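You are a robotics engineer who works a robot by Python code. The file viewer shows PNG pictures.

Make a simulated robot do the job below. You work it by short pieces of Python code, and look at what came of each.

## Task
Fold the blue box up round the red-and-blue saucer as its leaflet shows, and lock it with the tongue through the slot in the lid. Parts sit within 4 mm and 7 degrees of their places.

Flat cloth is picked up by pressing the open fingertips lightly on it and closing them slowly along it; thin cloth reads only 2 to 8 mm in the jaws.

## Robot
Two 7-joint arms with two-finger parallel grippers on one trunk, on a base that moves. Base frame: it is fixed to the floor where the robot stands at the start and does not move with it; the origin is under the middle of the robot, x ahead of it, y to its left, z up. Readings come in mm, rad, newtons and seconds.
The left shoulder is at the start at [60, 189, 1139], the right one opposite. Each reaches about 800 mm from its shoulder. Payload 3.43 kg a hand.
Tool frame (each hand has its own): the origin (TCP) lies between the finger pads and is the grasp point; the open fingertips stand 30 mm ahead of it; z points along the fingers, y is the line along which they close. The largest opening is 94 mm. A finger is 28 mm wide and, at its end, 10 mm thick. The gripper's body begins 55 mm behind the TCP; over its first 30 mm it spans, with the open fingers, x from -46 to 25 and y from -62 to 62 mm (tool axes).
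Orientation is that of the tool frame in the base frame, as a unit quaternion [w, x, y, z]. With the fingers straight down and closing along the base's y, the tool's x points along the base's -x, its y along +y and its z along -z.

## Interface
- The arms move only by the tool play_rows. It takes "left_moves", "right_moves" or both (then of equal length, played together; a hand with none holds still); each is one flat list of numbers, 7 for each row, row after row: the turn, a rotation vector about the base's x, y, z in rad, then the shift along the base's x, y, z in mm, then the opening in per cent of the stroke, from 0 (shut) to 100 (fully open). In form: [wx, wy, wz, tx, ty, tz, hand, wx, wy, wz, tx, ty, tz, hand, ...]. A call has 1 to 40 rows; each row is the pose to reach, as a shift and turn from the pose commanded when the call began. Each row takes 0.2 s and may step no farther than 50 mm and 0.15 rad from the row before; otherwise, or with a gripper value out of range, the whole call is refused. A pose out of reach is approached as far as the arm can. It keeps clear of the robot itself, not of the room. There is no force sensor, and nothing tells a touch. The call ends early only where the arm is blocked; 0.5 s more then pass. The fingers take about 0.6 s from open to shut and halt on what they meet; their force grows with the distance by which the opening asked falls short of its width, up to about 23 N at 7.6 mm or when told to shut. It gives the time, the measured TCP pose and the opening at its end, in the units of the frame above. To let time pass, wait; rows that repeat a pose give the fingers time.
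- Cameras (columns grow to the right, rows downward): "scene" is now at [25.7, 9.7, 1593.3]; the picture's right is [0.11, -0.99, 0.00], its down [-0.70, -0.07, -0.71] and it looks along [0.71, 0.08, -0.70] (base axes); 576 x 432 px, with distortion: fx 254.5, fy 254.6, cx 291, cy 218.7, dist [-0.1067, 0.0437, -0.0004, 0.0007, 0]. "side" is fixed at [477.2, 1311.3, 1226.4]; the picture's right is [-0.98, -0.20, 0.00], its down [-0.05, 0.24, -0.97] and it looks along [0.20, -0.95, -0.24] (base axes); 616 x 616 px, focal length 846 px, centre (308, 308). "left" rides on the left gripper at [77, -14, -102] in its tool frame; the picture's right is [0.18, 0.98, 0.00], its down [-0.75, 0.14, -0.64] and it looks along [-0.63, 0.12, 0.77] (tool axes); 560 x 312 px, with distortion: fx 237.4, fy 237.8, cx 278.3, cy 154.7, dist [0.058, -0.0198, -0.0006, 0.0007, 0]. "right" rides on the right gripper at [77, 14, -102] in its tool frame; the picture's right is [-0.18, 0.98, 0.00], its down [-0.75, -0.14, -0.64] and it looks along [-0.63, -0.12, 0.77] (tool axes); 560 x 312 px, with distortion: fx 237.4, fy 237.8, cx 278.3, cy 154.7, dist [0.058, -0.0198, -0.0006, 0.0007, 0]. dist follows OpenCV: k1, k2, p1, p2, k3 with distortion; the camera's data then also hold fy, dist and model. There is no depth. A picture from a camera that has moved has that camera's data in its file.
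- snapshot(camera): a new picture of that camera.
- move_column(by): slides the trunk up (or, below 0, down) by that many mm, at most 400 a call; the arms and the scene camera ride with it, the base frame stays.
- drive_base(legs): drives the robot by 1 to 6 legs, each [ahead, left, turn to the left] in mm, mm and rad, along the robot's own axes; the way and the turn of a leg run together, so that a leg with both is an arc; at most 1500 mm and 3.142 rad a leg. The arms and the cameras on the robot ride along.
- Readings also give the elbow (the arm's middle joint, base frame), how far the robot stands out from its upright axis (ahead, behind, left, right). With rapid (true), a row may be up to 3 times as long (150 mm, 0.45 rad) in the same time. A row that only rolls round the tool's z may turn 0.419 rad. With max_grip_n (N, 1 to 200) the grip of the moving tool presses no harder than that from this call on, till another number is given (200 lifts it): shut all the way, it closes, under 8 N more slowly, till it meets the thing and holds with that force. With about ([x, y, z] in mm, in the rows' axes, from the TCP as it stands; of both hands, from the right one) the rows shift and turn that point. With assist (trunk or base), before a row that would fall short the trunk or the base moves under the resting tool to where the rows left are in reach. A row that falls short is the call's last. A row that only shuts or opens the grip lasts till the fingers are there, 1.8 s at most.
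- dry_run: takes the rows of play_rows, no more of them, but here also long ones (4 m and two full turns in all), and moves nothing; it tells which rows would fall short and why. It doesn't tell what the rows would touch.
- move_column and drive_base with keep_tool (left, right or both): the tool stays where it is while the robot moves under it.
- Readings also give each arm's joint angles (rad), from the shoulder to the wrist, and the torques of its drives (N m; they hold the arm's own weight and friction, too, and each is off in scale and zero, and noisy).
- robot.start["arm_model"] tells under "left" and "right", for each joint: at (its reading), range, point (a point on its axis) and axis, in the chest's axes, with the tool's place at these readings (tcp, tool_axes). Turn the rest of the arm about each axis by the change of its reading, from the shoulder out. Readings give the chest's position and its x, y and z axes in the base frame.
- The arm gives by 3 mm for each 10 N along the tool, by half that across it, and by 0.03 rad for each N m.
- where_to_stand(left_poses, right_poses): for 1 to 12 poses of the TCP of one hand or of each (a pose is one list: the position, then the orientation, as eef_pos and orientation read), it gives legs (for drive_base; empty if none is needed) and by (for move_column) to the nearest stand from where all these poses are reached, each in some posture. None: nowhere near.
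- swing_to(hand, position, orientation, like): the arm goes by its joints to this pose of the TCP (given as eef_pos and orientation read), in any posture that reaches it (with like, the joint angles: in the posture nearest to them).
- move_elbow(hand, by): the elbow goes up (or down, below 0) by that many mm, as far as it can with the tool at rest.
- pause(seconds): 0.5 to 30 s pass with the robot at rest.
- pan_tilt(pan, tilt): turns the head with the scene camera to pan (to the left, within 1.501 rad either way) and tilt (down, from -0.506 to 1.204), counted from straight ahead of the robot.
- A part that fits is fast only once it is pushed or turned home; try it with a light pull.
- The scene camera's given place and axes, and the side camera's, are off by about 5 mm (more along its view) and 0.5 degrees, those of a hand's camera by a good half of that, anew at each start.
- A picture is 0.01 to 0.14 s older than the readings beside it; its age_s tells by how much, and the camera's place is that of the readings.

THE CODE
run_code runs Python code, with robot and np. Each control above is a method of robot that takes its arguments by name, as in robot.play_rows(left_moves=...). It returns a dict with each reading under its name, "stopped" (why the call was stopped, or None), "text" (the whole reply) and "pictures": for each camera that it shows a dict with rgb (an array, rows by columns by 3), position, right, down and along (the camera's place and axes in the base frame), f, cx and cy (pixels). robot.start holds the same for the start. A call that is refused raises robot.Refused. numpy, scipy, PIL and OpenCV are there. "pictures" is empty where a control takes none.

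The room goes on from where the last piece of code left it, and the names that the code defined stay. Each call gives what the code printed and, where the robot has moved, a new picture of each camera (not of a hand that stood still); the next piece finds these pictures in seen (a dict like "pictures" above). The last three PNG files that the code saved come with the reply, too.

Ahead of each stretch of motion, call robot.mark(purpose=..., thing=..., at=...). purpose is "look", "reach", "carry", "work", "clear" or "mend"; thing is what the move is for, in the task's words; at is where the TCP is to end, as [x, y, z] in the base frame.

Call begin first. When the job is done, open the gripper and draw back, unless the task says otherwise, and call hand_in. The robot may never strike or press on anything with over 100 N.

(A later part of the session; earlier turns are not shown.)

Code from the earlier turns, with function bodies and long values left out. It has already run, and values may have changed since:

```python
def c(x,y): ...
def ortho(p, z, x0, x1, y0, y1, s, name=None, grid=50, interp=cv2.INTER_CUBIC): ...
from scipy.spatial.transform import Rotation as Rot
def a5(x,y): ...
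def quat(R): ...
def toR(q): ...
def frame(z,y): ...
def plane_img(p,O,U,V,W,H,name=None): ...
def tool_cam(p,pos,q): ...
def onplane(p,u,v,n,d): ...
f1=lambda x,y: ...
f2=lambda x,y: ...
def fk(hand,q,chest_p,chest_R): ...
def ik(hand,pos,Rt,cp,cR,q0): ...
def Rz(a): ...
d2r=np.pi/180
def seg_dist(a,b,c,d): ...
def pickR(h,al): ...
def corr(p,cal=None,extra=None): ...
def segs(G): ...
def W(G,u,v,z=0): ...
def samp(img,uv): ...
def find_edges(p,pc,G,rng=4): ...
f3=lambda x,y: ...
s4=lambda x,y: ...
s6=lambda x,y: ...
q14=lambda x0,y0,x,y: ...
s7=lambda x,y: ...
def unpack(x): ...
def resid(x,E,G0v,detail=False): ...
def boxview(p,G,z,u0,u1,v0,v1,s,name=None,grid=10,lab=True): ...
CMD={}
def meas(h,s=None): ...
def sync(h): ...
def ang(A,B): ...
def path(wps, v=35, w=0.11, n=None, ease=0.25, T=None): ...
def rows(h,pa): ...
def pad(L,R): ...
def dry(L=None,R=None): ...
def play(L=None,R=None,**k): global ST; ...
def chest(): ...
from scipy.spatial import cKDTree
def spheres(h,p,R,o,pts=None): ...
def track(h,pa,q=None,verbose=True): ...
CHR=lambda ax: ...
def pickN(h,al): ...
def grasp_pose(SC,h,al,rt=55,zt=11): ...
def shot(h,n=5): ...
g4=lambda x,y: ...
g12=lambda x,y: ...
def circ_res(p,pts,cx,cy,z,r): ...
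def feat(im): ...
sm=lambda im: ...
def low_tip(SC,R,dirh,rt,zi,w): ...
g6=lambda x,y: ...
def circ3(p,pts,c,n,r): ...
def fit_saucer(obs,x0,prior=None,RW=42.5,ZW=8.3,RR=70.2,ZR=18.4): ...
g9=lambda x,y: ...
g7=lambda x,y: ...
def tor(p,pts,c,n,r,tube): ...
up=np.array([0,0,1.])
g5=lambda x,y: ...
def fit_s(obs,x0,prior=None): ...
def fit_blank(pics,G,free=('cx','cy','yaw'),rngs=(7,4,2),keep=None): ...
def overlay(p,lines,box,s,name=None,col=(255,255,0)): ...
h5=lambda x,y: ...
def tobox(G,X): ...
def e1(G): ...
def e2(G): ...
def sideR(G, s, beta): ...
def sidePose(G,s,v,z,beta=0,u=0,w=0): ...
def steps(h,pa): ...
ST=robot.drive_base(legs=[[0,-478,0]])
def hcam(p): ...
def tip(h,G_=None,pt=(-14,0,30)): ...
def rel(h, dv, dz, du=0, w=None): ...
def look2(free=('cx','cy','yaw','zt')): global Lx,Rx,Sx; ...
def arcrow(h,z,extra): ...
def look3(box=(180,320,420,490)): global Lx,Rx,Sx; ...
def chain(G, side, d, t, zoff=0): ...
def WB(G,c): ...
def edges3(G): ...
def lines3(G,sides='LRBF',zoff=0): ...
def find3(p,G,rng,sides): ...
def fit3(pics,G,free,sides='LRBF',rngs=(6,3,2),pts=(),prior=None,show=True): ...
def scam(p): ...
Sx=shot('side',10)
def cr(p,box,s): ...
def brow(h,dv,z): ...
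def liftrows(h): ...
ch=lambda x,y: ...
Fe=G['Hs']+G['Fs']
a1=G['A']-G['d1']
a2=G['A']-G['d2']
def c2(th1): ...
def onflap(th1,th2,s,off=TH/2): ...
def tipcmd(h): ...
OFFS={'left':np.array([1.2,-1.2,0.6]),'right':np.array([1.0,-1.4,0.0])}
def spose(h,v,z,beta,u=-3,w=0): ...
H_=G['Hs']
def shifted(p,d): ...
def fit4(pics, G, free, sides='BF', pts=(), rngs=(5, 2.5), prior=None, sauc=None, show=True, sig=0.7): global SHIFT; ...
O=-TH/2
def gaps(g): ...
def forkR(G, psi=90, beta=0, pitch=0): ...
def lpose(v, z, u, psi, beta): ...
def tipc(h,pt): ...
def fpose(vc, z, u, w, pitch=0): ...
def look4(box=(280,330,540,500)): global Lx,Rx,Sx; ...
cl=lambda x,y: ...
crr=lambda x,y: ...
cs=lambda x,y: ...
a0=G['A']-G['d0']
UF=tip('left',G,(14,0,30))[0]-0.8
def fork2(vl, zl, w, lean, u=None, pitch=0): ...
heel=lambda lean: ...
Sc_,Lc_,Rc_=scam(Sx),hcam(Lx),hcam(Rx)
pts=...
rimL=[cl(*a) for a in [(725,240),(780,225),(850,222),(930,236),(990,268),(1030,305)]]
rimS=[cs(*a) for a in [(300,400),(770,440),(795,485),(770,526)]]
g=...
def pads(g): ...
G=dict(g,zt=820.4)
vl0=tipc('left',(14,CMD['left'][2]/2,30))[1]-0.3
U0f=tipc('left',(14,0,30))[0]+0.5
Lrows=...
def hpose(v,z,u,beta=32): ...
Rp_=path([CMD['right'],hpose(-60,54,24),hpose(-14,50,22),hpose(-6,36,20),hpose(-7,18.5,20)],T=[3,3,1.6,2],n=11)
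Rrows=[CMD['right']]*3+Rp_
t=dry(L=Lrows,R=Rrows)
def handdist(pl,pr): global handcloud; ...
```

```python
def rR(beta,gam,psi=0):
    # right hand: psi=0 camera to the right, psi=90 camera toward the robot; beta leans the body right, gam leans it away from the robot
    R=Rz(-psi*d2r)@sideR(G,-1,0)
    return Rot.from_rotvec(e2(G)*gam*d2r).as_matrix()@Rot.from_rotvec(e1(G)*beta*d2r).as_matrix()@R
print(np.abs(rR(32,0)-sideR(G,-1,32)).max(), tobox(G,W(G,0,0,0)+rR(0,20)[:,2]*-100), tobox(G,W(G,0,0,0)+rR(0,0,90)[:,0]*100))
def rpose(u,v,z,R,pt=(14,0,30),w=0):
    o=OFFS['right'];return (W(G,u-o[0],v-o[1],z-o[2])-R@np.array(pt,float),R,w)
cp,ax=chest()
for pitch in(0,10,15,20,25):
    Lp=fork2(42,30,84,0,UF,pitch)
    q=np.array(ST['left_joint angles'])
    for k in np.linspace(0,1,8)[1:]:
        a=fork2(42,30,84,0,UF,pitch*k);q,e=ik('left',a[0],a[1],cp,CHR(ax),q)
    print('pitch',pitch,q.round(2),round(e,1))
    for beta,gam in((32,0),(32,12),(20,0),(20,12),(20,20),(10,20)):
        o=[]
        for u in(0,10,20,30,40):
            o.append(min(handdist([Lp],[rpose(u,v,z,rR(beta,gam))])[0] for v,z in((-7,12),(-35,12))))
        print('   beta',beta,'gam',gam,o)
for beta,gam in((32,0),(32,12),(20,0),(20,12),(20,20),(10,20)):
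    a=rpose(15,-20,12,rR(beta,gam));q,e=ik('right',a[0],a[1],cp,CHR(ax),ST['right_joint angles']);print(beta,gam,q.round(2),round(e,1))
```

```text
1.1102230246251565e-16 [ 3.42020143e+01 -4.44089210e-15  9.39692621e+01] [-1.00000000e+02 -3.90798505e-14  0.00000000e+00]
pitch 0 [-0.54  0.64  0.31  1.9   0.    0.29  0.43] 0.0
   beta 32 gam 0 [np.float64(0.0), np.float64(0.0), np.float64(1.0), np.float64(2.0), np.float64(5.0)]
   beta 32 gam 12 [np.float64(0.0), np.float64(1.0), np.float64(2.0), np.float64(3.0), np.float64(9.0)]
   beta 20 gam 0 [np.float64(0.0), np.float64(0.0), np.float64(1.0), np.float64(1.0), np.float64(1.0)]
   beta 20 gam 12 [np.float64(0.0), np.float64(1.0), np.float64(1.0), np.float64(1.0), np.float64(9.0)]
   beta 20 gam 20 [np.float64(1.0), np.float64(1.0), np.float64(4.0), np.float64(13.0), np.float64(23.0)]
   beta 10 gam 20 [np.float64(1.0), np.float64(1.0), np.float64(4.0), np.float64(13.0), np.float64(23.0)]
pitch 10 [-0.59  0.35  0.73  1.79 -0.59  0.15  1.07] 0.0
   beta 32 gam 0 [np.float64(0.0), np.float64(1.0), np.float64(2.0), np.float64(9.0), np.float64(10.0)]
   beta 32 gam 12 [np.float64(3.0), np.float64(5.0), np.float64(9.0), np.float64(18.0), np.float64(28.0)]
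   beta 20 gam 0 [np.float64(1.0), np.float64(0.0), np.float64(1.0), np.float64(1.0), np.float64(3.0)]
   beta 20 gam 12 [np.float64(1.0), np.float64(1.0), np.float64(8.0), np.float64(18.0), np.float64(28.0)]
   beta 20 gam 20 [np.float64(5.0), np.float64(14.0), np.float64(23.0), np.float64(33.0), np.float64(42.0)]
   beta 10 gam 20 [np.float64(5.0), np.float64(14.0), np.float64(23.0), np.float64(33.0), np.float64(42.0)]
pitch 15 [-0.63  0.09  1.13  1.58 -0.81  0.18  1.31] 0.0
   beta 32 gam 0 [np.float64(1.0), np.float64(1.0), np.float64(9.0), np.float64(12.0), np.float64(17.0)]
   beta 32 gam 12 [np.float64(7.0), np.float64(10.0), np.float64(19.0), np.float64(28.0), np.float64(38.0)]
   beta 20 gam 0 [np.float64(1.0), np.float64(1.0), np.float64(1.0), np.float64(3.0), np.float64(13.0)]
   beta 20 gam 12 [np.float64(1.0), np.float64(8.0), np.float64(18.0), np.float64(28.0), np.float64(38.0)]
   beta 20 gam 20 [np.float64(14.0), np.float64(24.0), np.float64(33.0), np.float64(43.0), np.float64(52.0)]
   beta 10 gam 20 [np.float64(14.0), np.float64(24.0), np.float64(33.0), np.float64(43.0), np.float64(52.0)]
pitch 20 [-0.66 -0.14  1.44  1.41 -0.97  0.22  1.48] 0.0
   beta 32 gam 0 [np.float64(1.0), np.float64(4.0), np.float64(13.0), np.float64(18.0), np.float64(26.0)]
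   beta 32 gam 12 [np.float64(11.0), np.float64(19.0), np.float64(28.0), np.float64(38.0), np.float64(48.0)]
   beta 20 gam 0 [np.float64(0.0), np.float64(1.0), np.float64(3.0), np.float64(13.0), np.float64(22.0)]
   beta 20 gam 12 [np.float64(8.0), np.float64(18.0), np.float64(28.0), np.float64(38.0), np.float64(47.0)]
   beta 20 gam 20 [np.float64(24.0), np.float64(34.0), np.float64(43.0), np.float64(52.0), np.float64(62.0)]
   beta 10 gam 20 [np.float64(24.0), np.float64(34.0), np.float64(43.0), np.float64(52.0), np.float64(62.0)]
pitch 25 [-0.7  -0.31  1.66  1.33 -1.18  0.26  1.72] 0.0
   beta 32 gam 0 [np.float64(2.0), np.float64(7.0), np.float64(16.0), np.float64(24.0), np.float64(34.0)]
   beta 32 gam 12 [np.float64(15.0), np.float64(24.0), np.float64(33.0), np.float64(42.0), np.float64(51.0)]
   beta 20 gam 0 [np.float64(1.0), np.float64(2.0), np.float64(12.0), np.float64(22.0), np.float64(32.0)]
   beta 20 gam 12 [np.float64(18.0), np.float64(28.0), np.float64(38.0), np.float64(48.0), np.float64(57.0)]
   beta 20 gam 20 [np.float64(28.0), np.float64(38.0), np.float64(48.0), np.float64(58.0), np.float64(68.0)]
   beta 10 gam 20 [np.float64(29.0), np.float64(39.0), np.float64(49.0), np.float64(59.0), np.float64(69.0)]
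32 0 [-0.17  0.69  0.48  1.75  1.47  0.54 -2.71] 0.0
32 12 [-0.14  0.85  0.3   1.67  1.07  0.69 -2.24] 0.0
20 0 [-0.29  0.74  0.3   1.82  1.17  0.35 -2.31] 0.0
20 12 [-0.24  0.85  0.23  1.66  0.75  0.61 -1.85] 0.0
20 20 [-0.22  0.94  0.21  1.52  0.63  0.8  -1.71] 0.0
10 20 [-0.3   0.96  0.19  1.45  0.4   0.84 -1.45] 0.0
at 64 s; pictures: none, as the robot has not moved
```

```python
def rR(beta,gam,psi=0):
    R=Rz(-psi*d2r)@sideR(G,-1,0)
    return Rot.from_rotvec(e1(G)*beta*d2r).as_matrix()@Rot.from_rotvec(e2(G)*gam*d2r).as_matrix()@R
SY=np.sign(rR(0,0)[:,1]@e1(G));CORN=(14,SY*6.3,29.9);print(SY)
def cpose(u,v,z,beta=6,gam=14): return rpose(u,v,z,rR(beta,gam),CORN)
o=OFFS['left'];w0=CMD['left'][2]
P0=tipc('left',(14,w0/2,30))+o;print('left pad now (cmd)',P0, 'right',tipc('left',(14,-w0/2,30))+o)
N=22
def sm(x): x=np.clip(x,0,1);return x*x*(3-2*x)
Lrows=[]
for i in range(1,N+1):
    k=sm(i/17.)*0.5+0.5*min(1,i/17.); w=w0 if i<2 else w0+6.4
    kw=np.clip((i-1)/2.,0,1)
    vl=P0[1]+3.2*kw+(w-w0)/2     # the middle of the fork shifts left by half of the opening
    Lrows.append(fork2(vl,P0[2]-0.3*k,w,0,P0[0]+4.5*k,25*k))
c0=tipc('right',CORN)+OFFS['right'];print(c0)
wp=[CMD['right'],cpose(22,-75,52,26,9),cpose(9,-32,47,12,14),cpose(5,-13,36),cpose(4,-12.5,14.5)]
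Rrows=[CMD['right']]*5+path(wp,T=[5,5,3,4],n=N-5,ease=0.2)
print(handdist(Lrows,Rrows));print(steps('left',Lrows),steps('right',Rrows))
for a,b_ in zip(Lrows,Rrows): print((tobox(G,a[0]+a[1]@np.array([14,a[2]/2,30]))+o).round(1),(tobox(G,a[0]+a[1]@np.array([14,-a[2]/2,30]))+o).round(1),(tobox(G,b_[0]+b_[1]@np.array(CORN))+OFFS['right']).round(1))
print(dry(Lrows,Rrows));r=track('right',Rrows);r=track('left',Lrows)
```

```text
-1.0
left pad now (cmd) [-57.53228734  35.43342444  30.        ] right [-57.62501376 -38.56651747  30.        ]
[ 18.11226942 -94.89739574  51.29782631]
[36. 36. 37. 38. 38. 40. 41. 42. 43. 41. 36. 32. 22. 12. 11.  9. 10. 11.
 12. 13. 14. 14.]
(np.float64(1.6851729505243758), np.float64(0.032061055361792885)) (np.float64(13.774270540056918), np.float64(0.06842515267636168))
[-57.4  35.4  30. ] [-57.4 -38.6  30. ] [ 18.1 -94.9  51.3]
[-57.2  40.2  30. ] [-57.2 -40.2  30. ] [ 18.1 -94.9  51.3]
[-56.9  41.8  30. ] [-56.9 -38.6  30. ] [ 18.1 -94.9  51.3]
[-56.7  41.8  29.9] [-56.7 -38.6  29.9] [ 18.1 -94.9  51.3]
[-56.4  41.8  29.9] [-56.4 -38.6  29.9] [ 18.1 -94.9  51.3]
[-56.1  41.8  29.9] [-56.1 -38.6  29.9] [ 19.2 -93.9  51.6]
[-55.8  41.8  29.9] [-55.8 -38.6  29.9] [ 20.7 -92.   51.9]
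[-55.4  41.8  29.9] [-55.4 -38.6  29.9] [ 22.2 -88.6  52.1]
[-55.1  41.8  29.8] [-55.1 -38.6  29.8] [ 23.1 -83.6  52.1]
[-54.8  41.8  29.8] [-54.8 -38.6  29.8] [ 22.7 -77.9  52. ]
[-54.5  41.8  29.8] [-54.5 -38.6  29.8] [ 20.8 -71.4  51.9]
[-54.2  41.8  29.8] [-54.2 -38.6  29.8] [ 17.7 -62.   51.1]
[-53.9  41.8  29.8] [-53.9 -38.6  29.8] [ 14.2 -50.7  49.9]
[-53.6  41.8  29.7] [-53.6 -38.6  29.7] [ 10.9 -39.6  48.4]
[-53.4  41.8  29.7] [-53.4 -38.6  29.7] [  8.6 -30.2  46.5]
[-53.2  41.8  29.7] [-53.2 -38.6  29.7] [  6.6 -20.6  43. ]
[-53.   41.8  29.7] [-53.  -38.6  29.7] [  5.2 -13.8  38. ]
[-53.   41.8  29.7] [-53.  -38.6  29.7] [  4.8 -12.8  32.6]
[-53.   41.8  29.7] [-53.  -38.6  29.7] [  4.5 -12.6  26.7]
[-53.   41.8  29.7] [-53.  -38.6  29.7] [  4.3 -12.5  21.5]
[-53.   41.8  29.7] [-53.  -38.6  29.7] [  4.1 -12.5  17.3]
[-53.   41.8  29.7] [-53.  -38.6  29.7] [  4.  -12.5  14.5]
every row is in reach
0 [ 0.04  0.56  0.44  1.9   1.28  0.58 -2.69] err 0.0 leaf 129 (0)
2 [ 0.04  0.56  0.44  1.9   1.28  0.58 -2.69] err 0.0 leaf 129 (0)
4 [ 0.04  0.56  0.44  1.9   1.28  0.58 -2.69] err 0.0 leaf 129 (0)
6 [ 0.03  0.61  0.38  1.88  1.15  0.6  -2.56] err 0.0 leaf 123 (0)
8 [-0.01  0.67  0.3   1.84  0.96  0.63 -2.35] err 0.0 leaf 122 (0)
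10 [-0.08  0.71  0.24  1.8   0.8   0.66 -2.13] err 0.0 leaf 132 (0)
12 [-0.19  0.75  0.18  1.76  0.61  0.66 -1.83] err 0.0 leaf 160 (0)
14 [-0.3   0.8   0.14  1.71  0.44  0.69 -1.56] err 0.0 leaf 191 (0)
16 [-0.38  0.85  0.12  1.66  0.32  0.71 -1.36] err 0.0 leaf 216 (0)
18 [-0.39  0.88  0.13  1.64  0.32  0.69 -1.36] err 0.0 leaf 213 (0)
20 [-0.39  0.9   0.13  1.63  0.33  0.67 -1.37] err 0.0 leaf 210 (0)
21 [-0.39  0.91  0.13  1.63  0.33  0.67 -1.37] err 0.0 leaf 209 (0)
min leaf 121 max err 0.0
0 [-0.55  0.63  0.31  1.91 -0.02  0.27  0.46] err 0.0 leaf 256 (16)
2 [-0.55  0.6   0.34  1.94 -0.11  0.21  0.56] err 0.0 leaf 256 (16)
4 [-0.57  0.54  0.43  1.92 -0.32  0.16  0.77] err 0.0 leaf 256 (16)
6 [-0.59  0.37  0.71  1.79 -0.57  0.14  1.04] err 0.0 leaf 256 (16)
8 [-0.61  0.18  1.    1.64 -0.76  0.16  1.24] err 0.0 leaf 257 (16)
10 [-0.63  0.01  1.25  1.51 -0.89  0.19  1.39] err 0.0 leaf 257 (16)
12 [-0.65 -0.14  1.44  1.41 -0.99  0.22  1.5 ] err 0.0 leaf 257 (16)
14 [-0.67 -0.25  1.59  1.34 -1.07  0.24  1.58] err 0.0 leaf 258 (16)
16 [-0.69 -0.3   1.66  1.31 -1.16  0.25  1.69] err 0.0 leaf 258 (16)
18 [-0.69 -0.3   1.66  1.31 -1.16  0.25  1.69] err 0.0 leaf 258 (16)
20 [-0.69 -0.3   1.66  1.31 -1.16  0.25  1.69] err 0.0 leaf 258 (16)
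21 [-0.69 -0.3   1.66  1.31 -1.16  0.25  1.69] err 0.0 leaf 258 (16)
min leaf 254 max err 0.0
at 64 s; pictures: scene, side
```

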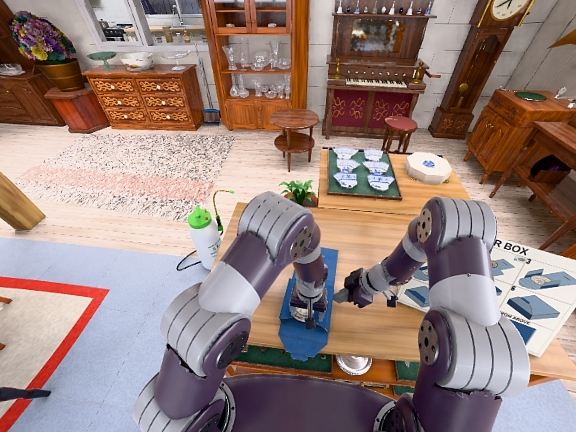

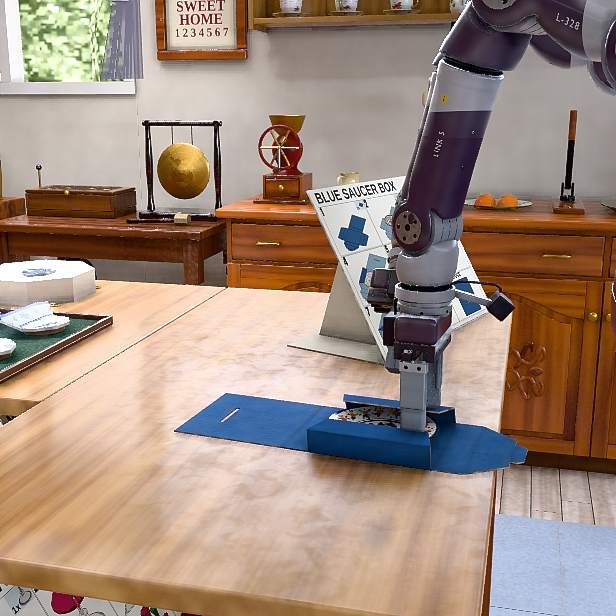

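```python
def cpose(u,v,z,beta=6,gam=17): return rpose(u,v,z,rR(beta,gam),CORN)
Lrows=[]
for i in range(1,N+1):
    k=sm(i/16.)*0.5+0.5*min(1,i/16.); w=w0 if i<2 else w0+6.4
    kw=np.clip((i-1)/2.,0,1)
    vl=P0[1]+3.2*kw+(w-w0)/2
    Lrows.append(fork2(vl,P0[2]-0.3*k,w,0,P0[0]+3.5*k,27*k))
wp=[CMD['right'],cpose(22,-75,52,26,11),cpose(10,-32,47,12,17),cpose(5,-13,36),cpose(4,-12.5,14.5)]
Rrows=[CMD['right']]*5+path(wp,T=[5,5,3,4],n=N-5,ease=0.2)
hd=handdist(Lrows,Rrows);print(hd);t_=dry(Lrows,Rrows);print(t_)
if hd.min()>=15 and 'every row is in reach' in t_:
    robot.mark(purpose='mend',thing='right side wall and flap of the blue box',at=Rrows[-1][0].tolist())
    play(Lrows,Rrows);look4()
    print(tip('left',G,(14,meas('left')[2]/2,30))+OFFS['left'],tip('right',G,CORN)+OFFS['right'])
```

```text
[37. 36. 38. 38. 39. 40. 42. 43. 44. 44. 41. 37. 30. 24. 23. 21. 19. 20.
 22. 23. 24. 25.]
every row is in reach
left t 68.4 pos [534.9 341.9 883.8] err [-0.5 -0.4  0.6] rot err deg [-0.13 -0.    0.07] w 80.4 q [-0.707, -0.323, 1.658, 1.347, -1.353, 0.265, 1.894] tau [0.15, -4.88, -6.85, -2.31, 0.0, 0.31, 0.0]
right t 68.4 pos [597.1 329.6 867.5] err [ 0.3 -1.7  0.9] rot err deg [ 0.29  0.08 -0.13] w 0.0 q [-0.372, 0.929, 0.127, 1.59, 0.344, 0.745, -1.393] tau [0.3, -16.18, -7.65, -2.76, 0.13, 0.35, -0.03]
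[-54.46965773  41.31873173  30.22207248] [  4.4402518  -14.01777456  15.32145191]
at 68 s; pictures: scene, right, left, side, a.png, b.png, c.png
```

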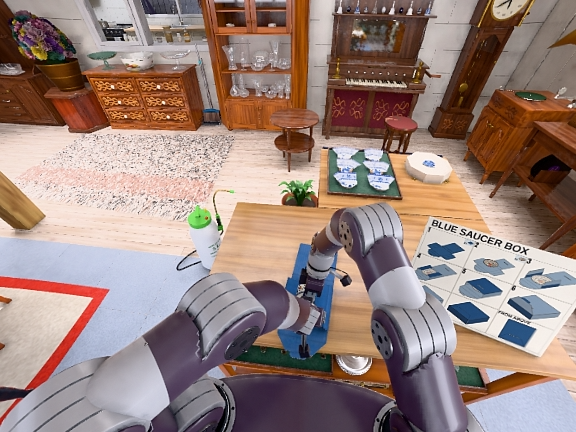

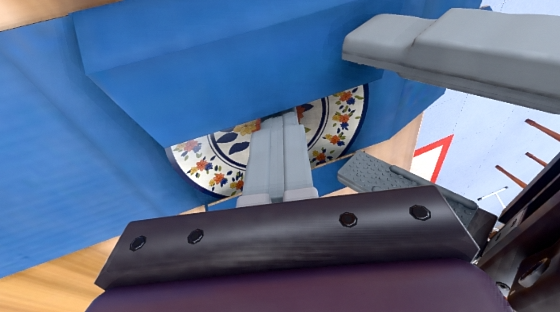

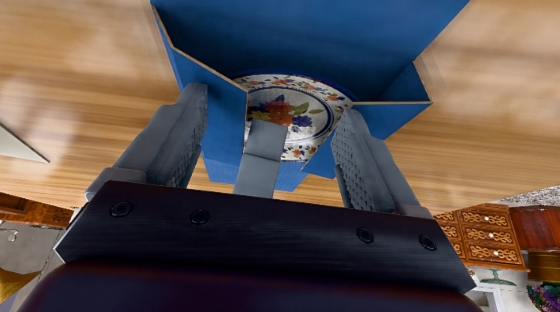

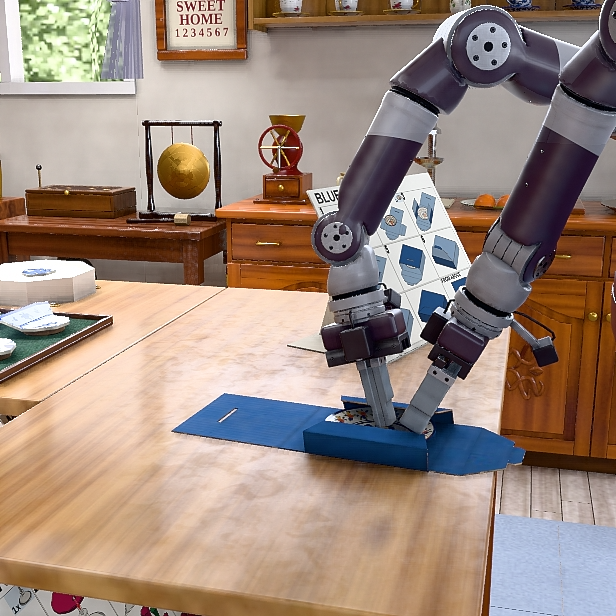

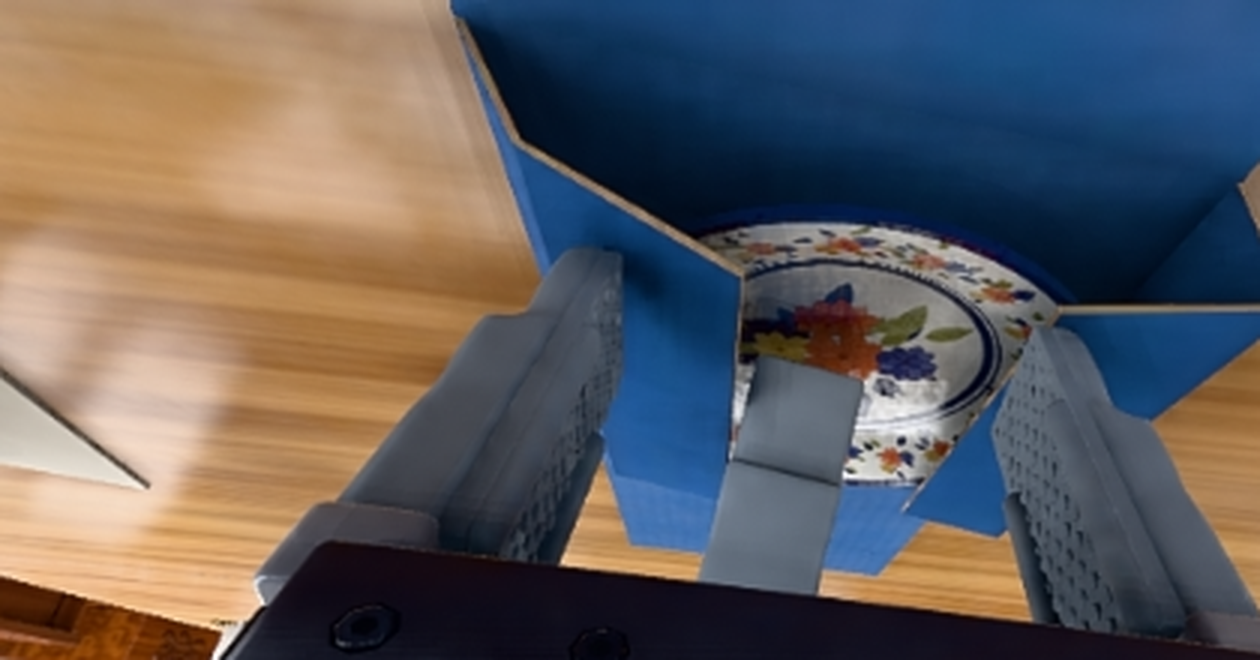

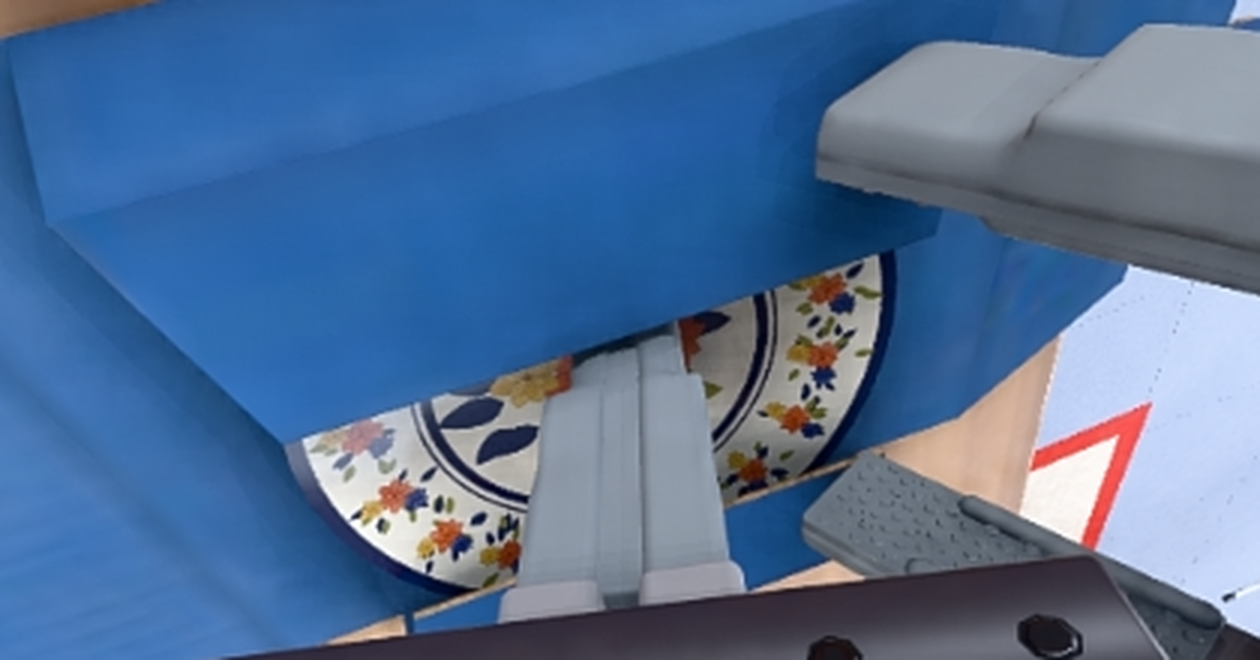

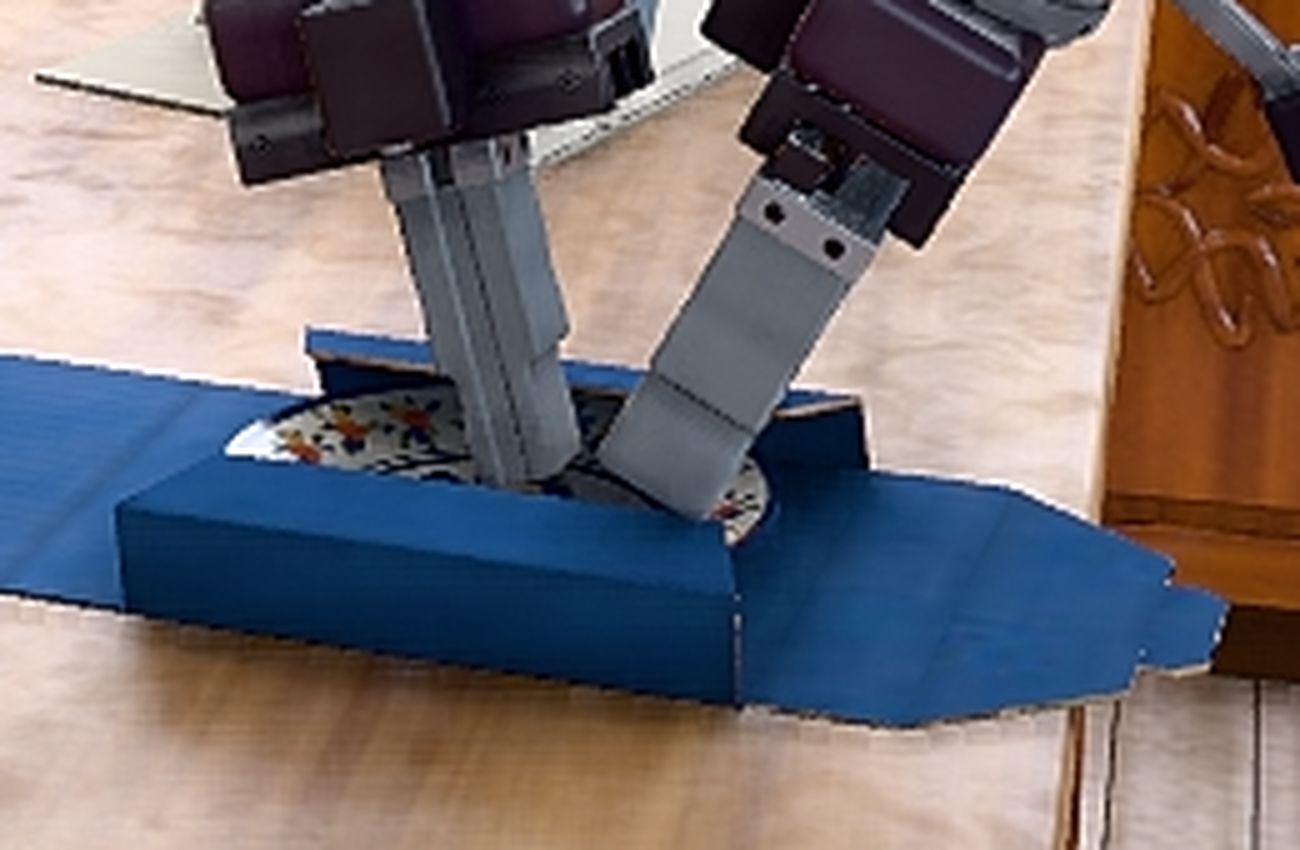

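```python
Lc_,Rc_,Sc_=hcam(Lx),hcam(Rx),scam(Sx)
pts=[(Lc_,'R',(Fe,-a2),cl(743,272)),(Lc_,'R',(H_,-a1),cl(518,142)),(Lc_,'R',(0,-a0),cl(460,18)),(Lc_,'L',(Fe,-a2),cl(1058,310)),(Lc_,'L',(Fe,a2),cl(905,512)),(Lc_,'L',(H_,a1,O),cl(1003,535)),
(Rc_,'R',(Fe,a2,O),crr(283,445)),(Rc_,'R',(H_,a1,O),crr(47,222)),(Rc_,'R',(Fe,-a2,O),crr(937,235)),(Rc_,'L',(Fe,-a2),crr(885,453)),(Rc_,'L',(Fe,a2),crr(410,617)),
(Sc_,'L',(H_,a1,O),cs(117,510)),(Sc_,'L',(0,a0,O),cs(125,610)),(Sc_,'L',(H_,-a1),cs(735,588)),(Sc_,'L',(0,-a0),cs(738,706)),(Sc_,'L',(Fe,a2,O),cs(228,456)),(Sc_,'R',(Fe,a2),cs(308,351)),(Sc_,'R',(H_,-a1),cs(861,398))]
sa=[(Lc_,np.array([cl(*a) for a in[(700,232),(780,208),(850,205),(930,218),(1000,250),(1060,295)]])),(Rc_,np.array([crr(*a) for a in[(288,460),(320,520),(380,570),(450,595),(897,270),(890,350),(860,420),(825,463)]])),(Sc_,np.array([cs(*a) for a in[(224,448),(260,420),(310,400),(772,490),(765,515)]]))]
Gp=dict(G)
g=fit4([Lc_,Rc_,Sc_],G,['cx','cy','yaw','L1','L2','R1','R2'],pts=pts,sauc=sa,rngs=(6,4,2.5))
print('moved',tobox(G,W(g,0,0,0)).round(1),(g['yaw']-G['yaw'])/d2r);pads(g)
print('flap edges',np.round(chain(g,'L',Fe,0,O),1),np.round(chain(g,'R',Fe,0,O),1),'corner',tip('right',g,CORN)+tobox(g,W(g,0,0)+SHIFT['right']))
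overlay(Lc_,lines3(g),(100,0,480,220),3.3,'a.png');overlay(Rc_,lines3(g),(70,0,490,220),3,'b.png');overlay(Sc_,lines3(g),(160,370,540,490),3.5,'c.png')
```

```text
cx=593.0±0.3 cy=334.0±0.5 yaw=-0.1525±0.001 L1=75.7±0.8 L2=104.3±1.0 R1=121.8±0.5 R2=46.4±0.8 su=1.6±0.2 sv=8.3±0.6 [66, 33, 138] rms 0.47 shifts [ 1.2 -1.1  0.3 -0.1  0.4  0.2 -0.1  0.1 -0. ]
point residuals [(0.5, 0.9), (-0.2, 0.7), (-0.8, -2.2), (0.6, 0.4), (-1.0, -0.7), (-1.1, -0.0), (1.0, 0.3), (-0.5, -0.3), (-0.6, 0.1), (-0.9, -0.9), (1.9, 0.2), (-0.4, -0.5), (-0.0, 0.3), (-0.4, 0.9), (0.0, -0.8), (-1.2, -1.3), (-0.8, 0.2), (-0.4, -0.3)]
moved [2.5 2.2 0. ] -0.38260008395669587
pads [-56.5  38.2  30.5] [-55.8 -42.2  30.7]
flap edges [ 0.  42.1 30.9] [  0.  -19.8  35.5] corner [  1.89298276 -13.98682605  15.49500293]
at 68 s; pictures: a.png, b.png, c.png
```

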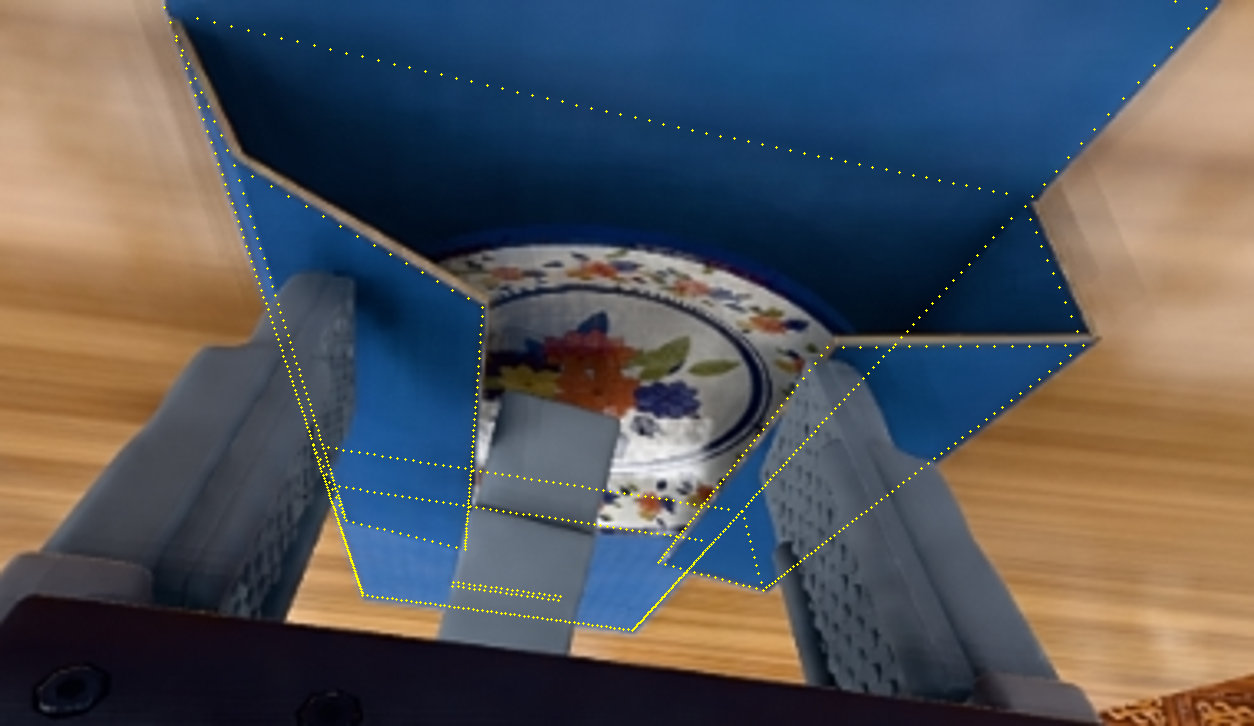

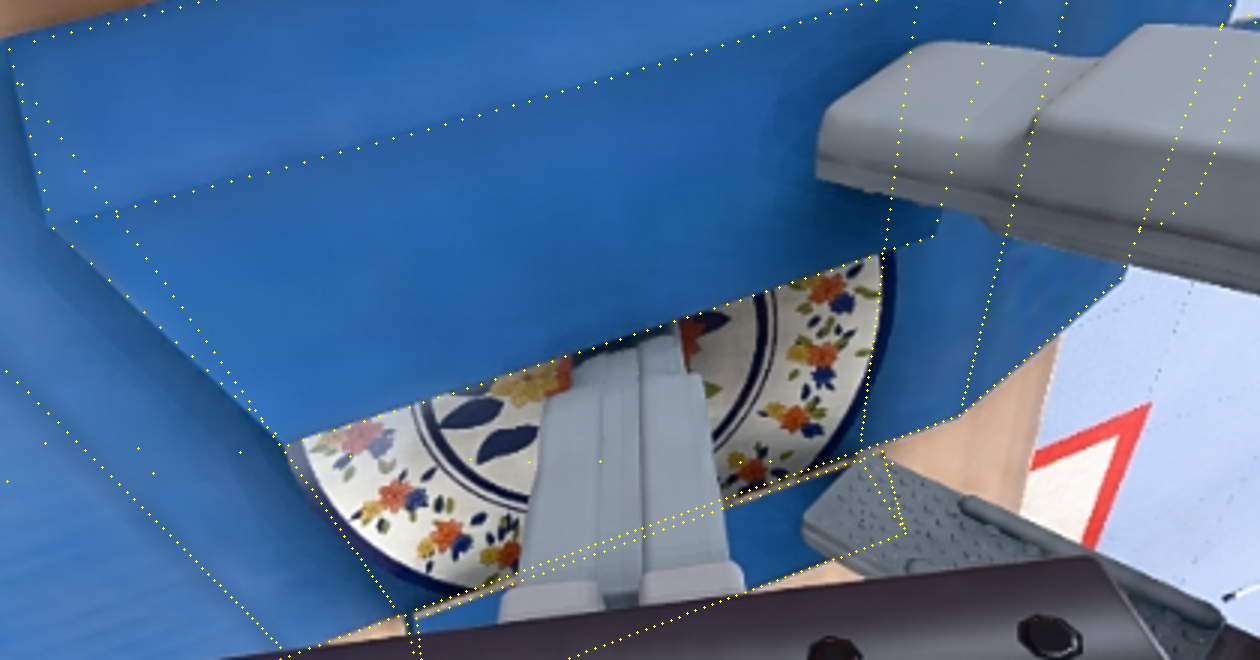

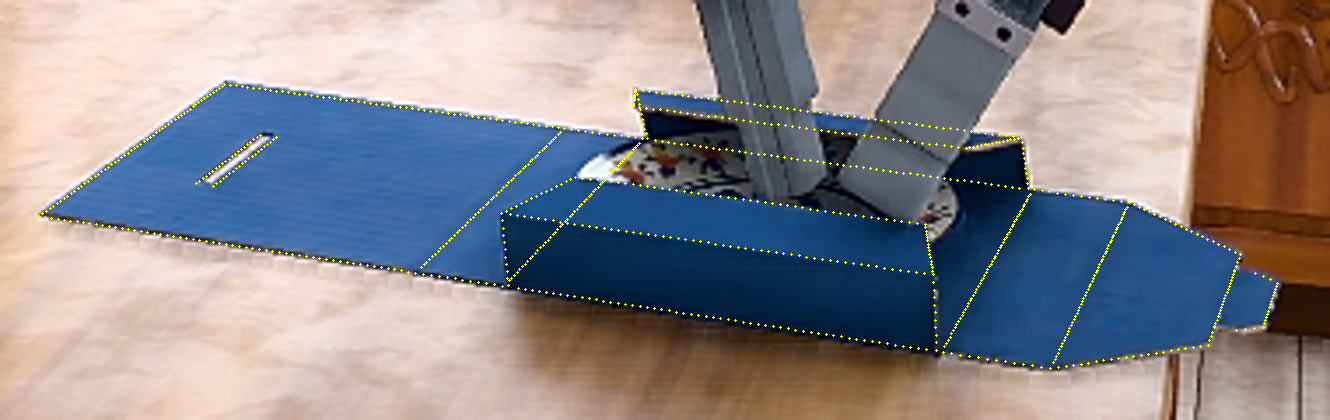

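```python
G=g
def sh(h,du=0,dv=0,dz=0,w=None,base=None):
    p,R,o=base or CMD[h]; return (p+du*e1(G)+dv*e2(G)+dz*up,R,o if w is None else w)
w0=CMD['left'][2]
ws=[0,0,4.4,4.4,8.8,8.8,13.2,13.2,13.2]
cs_=[0,0.5,1.65,2.75,3.85,4.95,6.05,6.6,6.6]
hv=[2,4.7,7,9.2,11.4,13.6,15.8,17,17]
Lrows=[sh('left',dv=-c_,w=w0+d_) for d_,c_ in zip(ws,cs_)]
Rrows=[sh('right',dv=-a_,dz=-1.5*a_/17) for a_ in hv]
print(handdist(Lrows,Rrows))
robot.mark(purpose='mend',thing='right side wall and flap of the blue box',at=Rrows[-1][0].tolist())
play(Lrows,Rrows);look4()
print(tip('left',G,(14,meas('left')[2]/2,30))+OFFS['left'],tip('right',G,CORN))
```

```text
[25. 25. 25. 25. 25. 25. 25. 25. 25.]
left t 70.4 pos [533.9 333.1 884.9] err [-0.5 -2.7  1.7] rot err deg [-0.31 -0.13 -0.21] w 93.5 q [-0.724, -0.225, 1.564, 1.398, -1.546, 0.264, 2.107] tau [0.24, -5.07, -6.25, -1.92, 0.08, 0.58, -0.02]
right t 70.4 pos [594.2 315.  865. ] err [-0.   0.5 -0.1] rot err deg [-0.12  0.04 -0.16] w 0.0 q [-0.342, 0.906, 0.173, 1.592, 0.33, 0.728, -1.414] tau [1.44, -15.08, -6.9, -2.05, -0.5, 0.35, 0.01]
[-56.65116996  36.38222209  31.18109008] [  1.40301813 -29.4517246   12.89169278]
at 70 s; pictures: scene, right, left, side, a.png, b.png, c.png
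```

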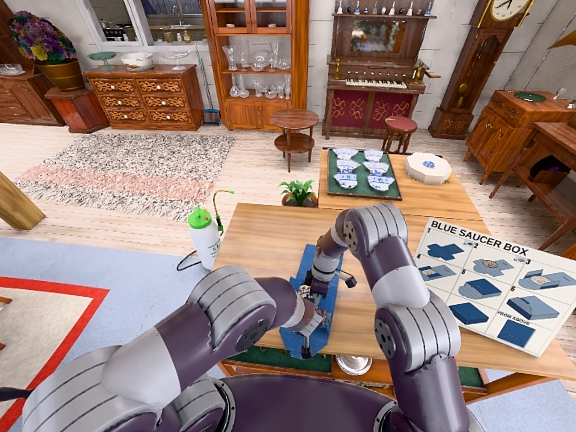

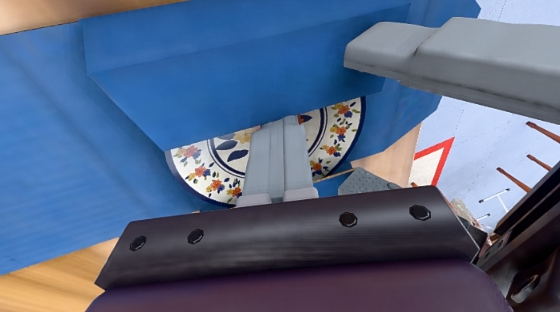

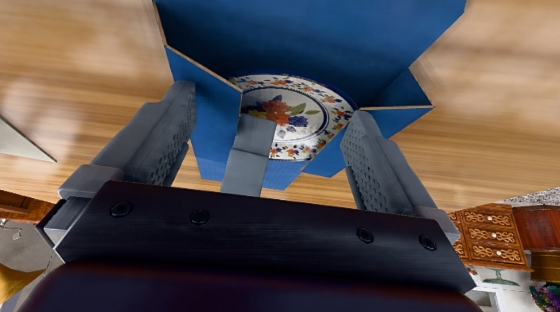

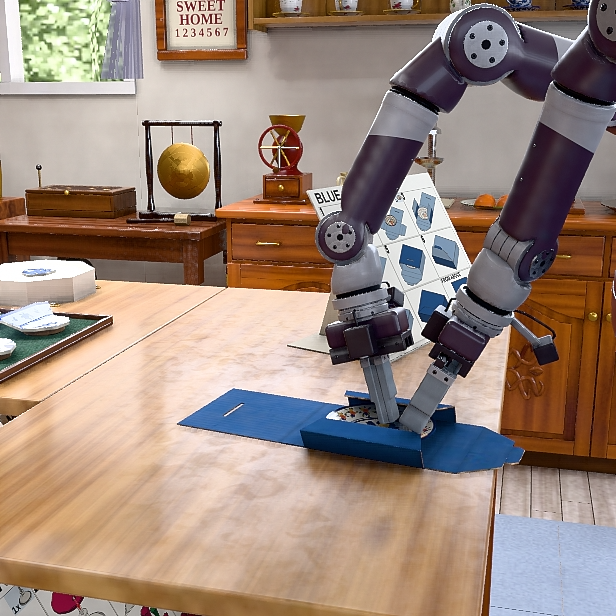

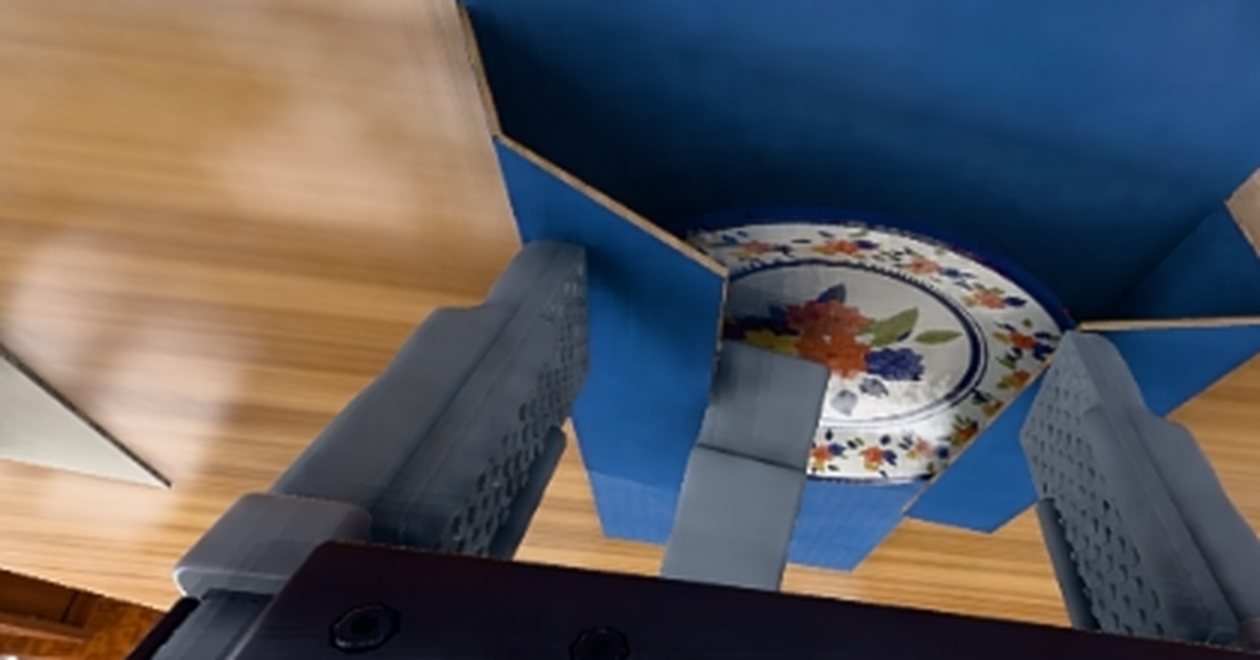

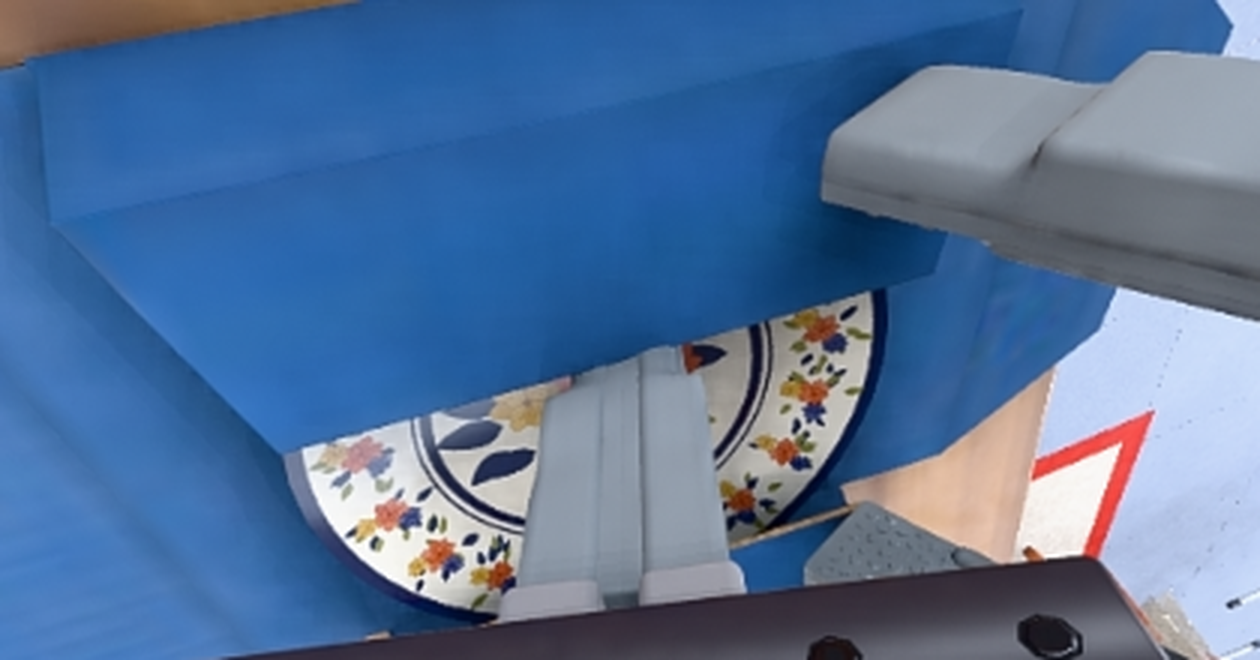

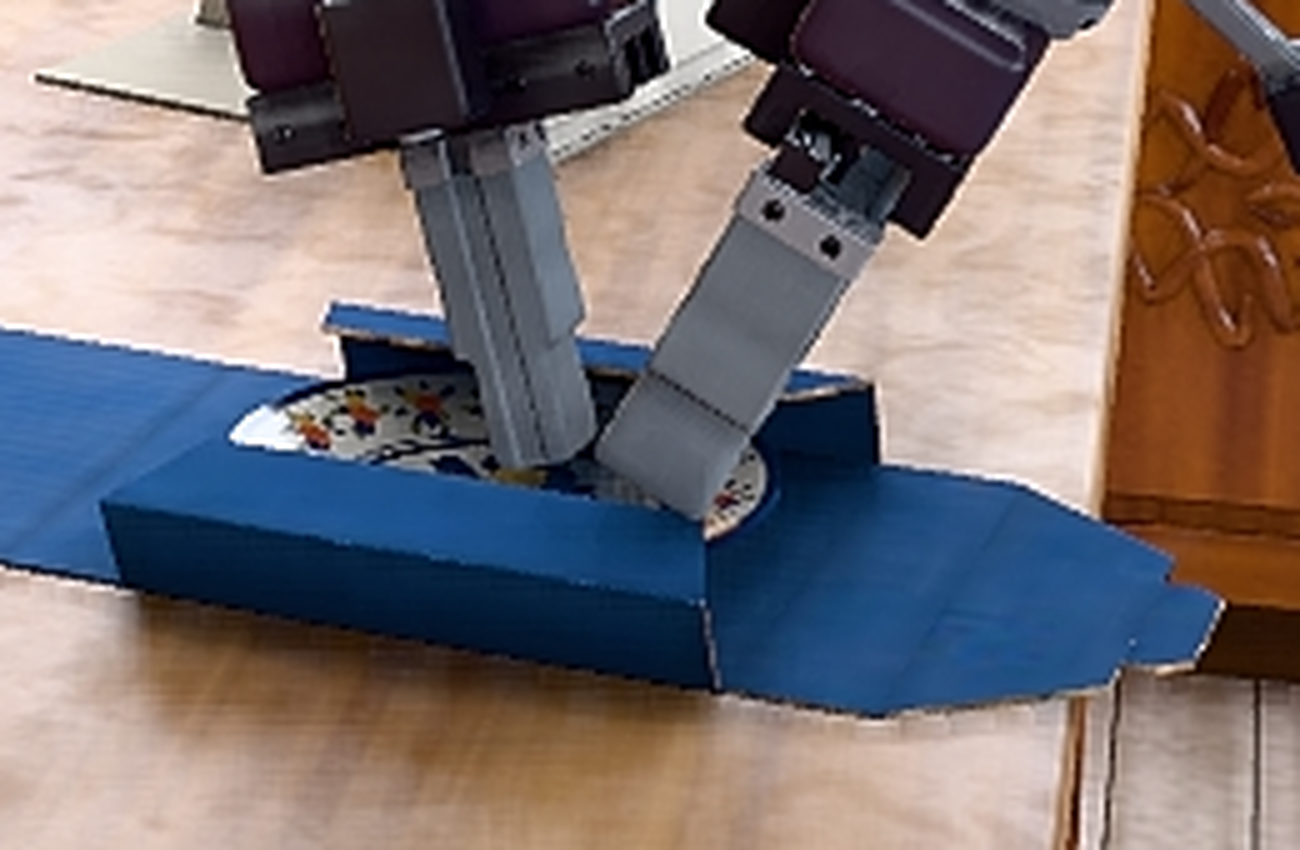

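```python
Lc_,Rc_,Sc_=hcam(Lx),hcam(Rx),scam(Sx)
pts=[(Lc_,'R',(Fe,-a2),cl(727,272)),(Lc_,'R',(H_,-a1),cl(498,133)),(Lc_,'L',(Fe,-a2),cl(1080,326)),(Lc_,'L',(0,-a0),cl(1228,203)),(Lc_,'L',(H_,a1,O),cl(990,533)),
(Rc_,'R',(Fe,a2,O),crr(284,455)),(Rc_,'R',(H_,a1,O),crr(51,222)),(Rc_,'R',(0,a0,O),crr(35,60)),(Rc_,'R',(Fe,-a2,O),crr(934,272)),(Rc_,'R',(H_,-a1,O),crr(1021,10)),(Rc_,'L',(Fe,-a2),crr(852,508)),
(Sc_,'L',(H_,a1,O),cs(101,503)),(Sc_,'L',(0,a0,O),cs(122,588)),(Sc_,'L',(H_,-a1),cs(703,602)),(Sc_,'L',(0,-a0),cs(719,690)),(Sc_,'L',(Fe,a2,O),cs(228,440)),(Sc_,'R',(Fe,a2),cs(324,326)),(Sc_,'R',(H_,-a1),cs(872,383))]
sa=[(Lc_,np.array([cl(*a) for a in[(700,225),(780,207),(850,208),(930,224),(1000,255),(1060,305)]])),(Rc_,np.array([crr(*a) for a in[(288,470),(320,535),(380,590),(450,615),(887,300),(880,380),(850,450),(790,518)]])),(Sc_,np.array([cs(*a) for a in[(229,433),(265,405),(330,380),(779,480),(765,515)]]))]
g0=dict(G);g0.update(L1=58,L2=122,cy=G['cy']-12,yaw=G['yaw']-0.04)
g=fit4([Lc_,Rc_,Sc_],g0,['cx','cy','yaw','L1','L2','R1','R2'],pts=pts,sauc=sa,rngs=(8,6,4,2.5))
print('moved',tobox(G,W(g,0,0,0)).round(1),(g['yaw']-G['yaw'])/d2r);pads(g)
print('flap edges',np.round(chain(g,'L',Fe,0,O),1),np.round(chain(g,'R',Fe,0,O),1),'corner',tip('right',g,CORN)+tobox(g,W(g,0,0)+SHIFT['right']))
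overlay(Lc_,lines3(g),(100,0,480,220),3.3,'a.png');overlay(Rc_,lines3(g),(70,0,490,220),3,'b.png');overlay(Sc_,lines3(g),(160,370,540,490),3.5,'c.png')
```

```text
cx=593.2±0.3 cy=324.2±0.6 yaw=-0.2088±0.001 L1=63.3±0.8 L2=113.4±0.9 R1=114.7±0.4 R2=54.6±0.7 su=1.0±0.2 sv=8.3±0.5 [74, 34, 133] rms 0.45 shifts [ 1.8  1.4 -0.3 -0.1 -1.1  1.6 -0.1 -0.   0. ]
point residuals [(0.4, 0.4), (-0.5, 0.8), (0.5, -0.2), (-0.4, -1.7), (0.7, -0.7), (-0.5, 0.3), (0.2, -0.1), (-0.3, -0.3), (-0.8, 1.3), (0.2, -0.3), (3.7, -1.7), (-0.0, -0.2), (0.2, -0.2), (-0.2, -0.6), (-0.3, -0.4), (-2.6, -0.6), (-0.2, 0.4), (0.2, -0.7)]
moved [ 1.7 -9.7  0. ] -3.2235201655227335
pads [-59.9  44.7  30.9] [-54.3 -48.6  31.4]
flap edges [ 0.  48.3 31. ] [  0.  -22.9  36.5] corner [  1.04199265 -20.89516222  14.49586866]
at 70 s; pictures: a.png, b.png, c.png
```

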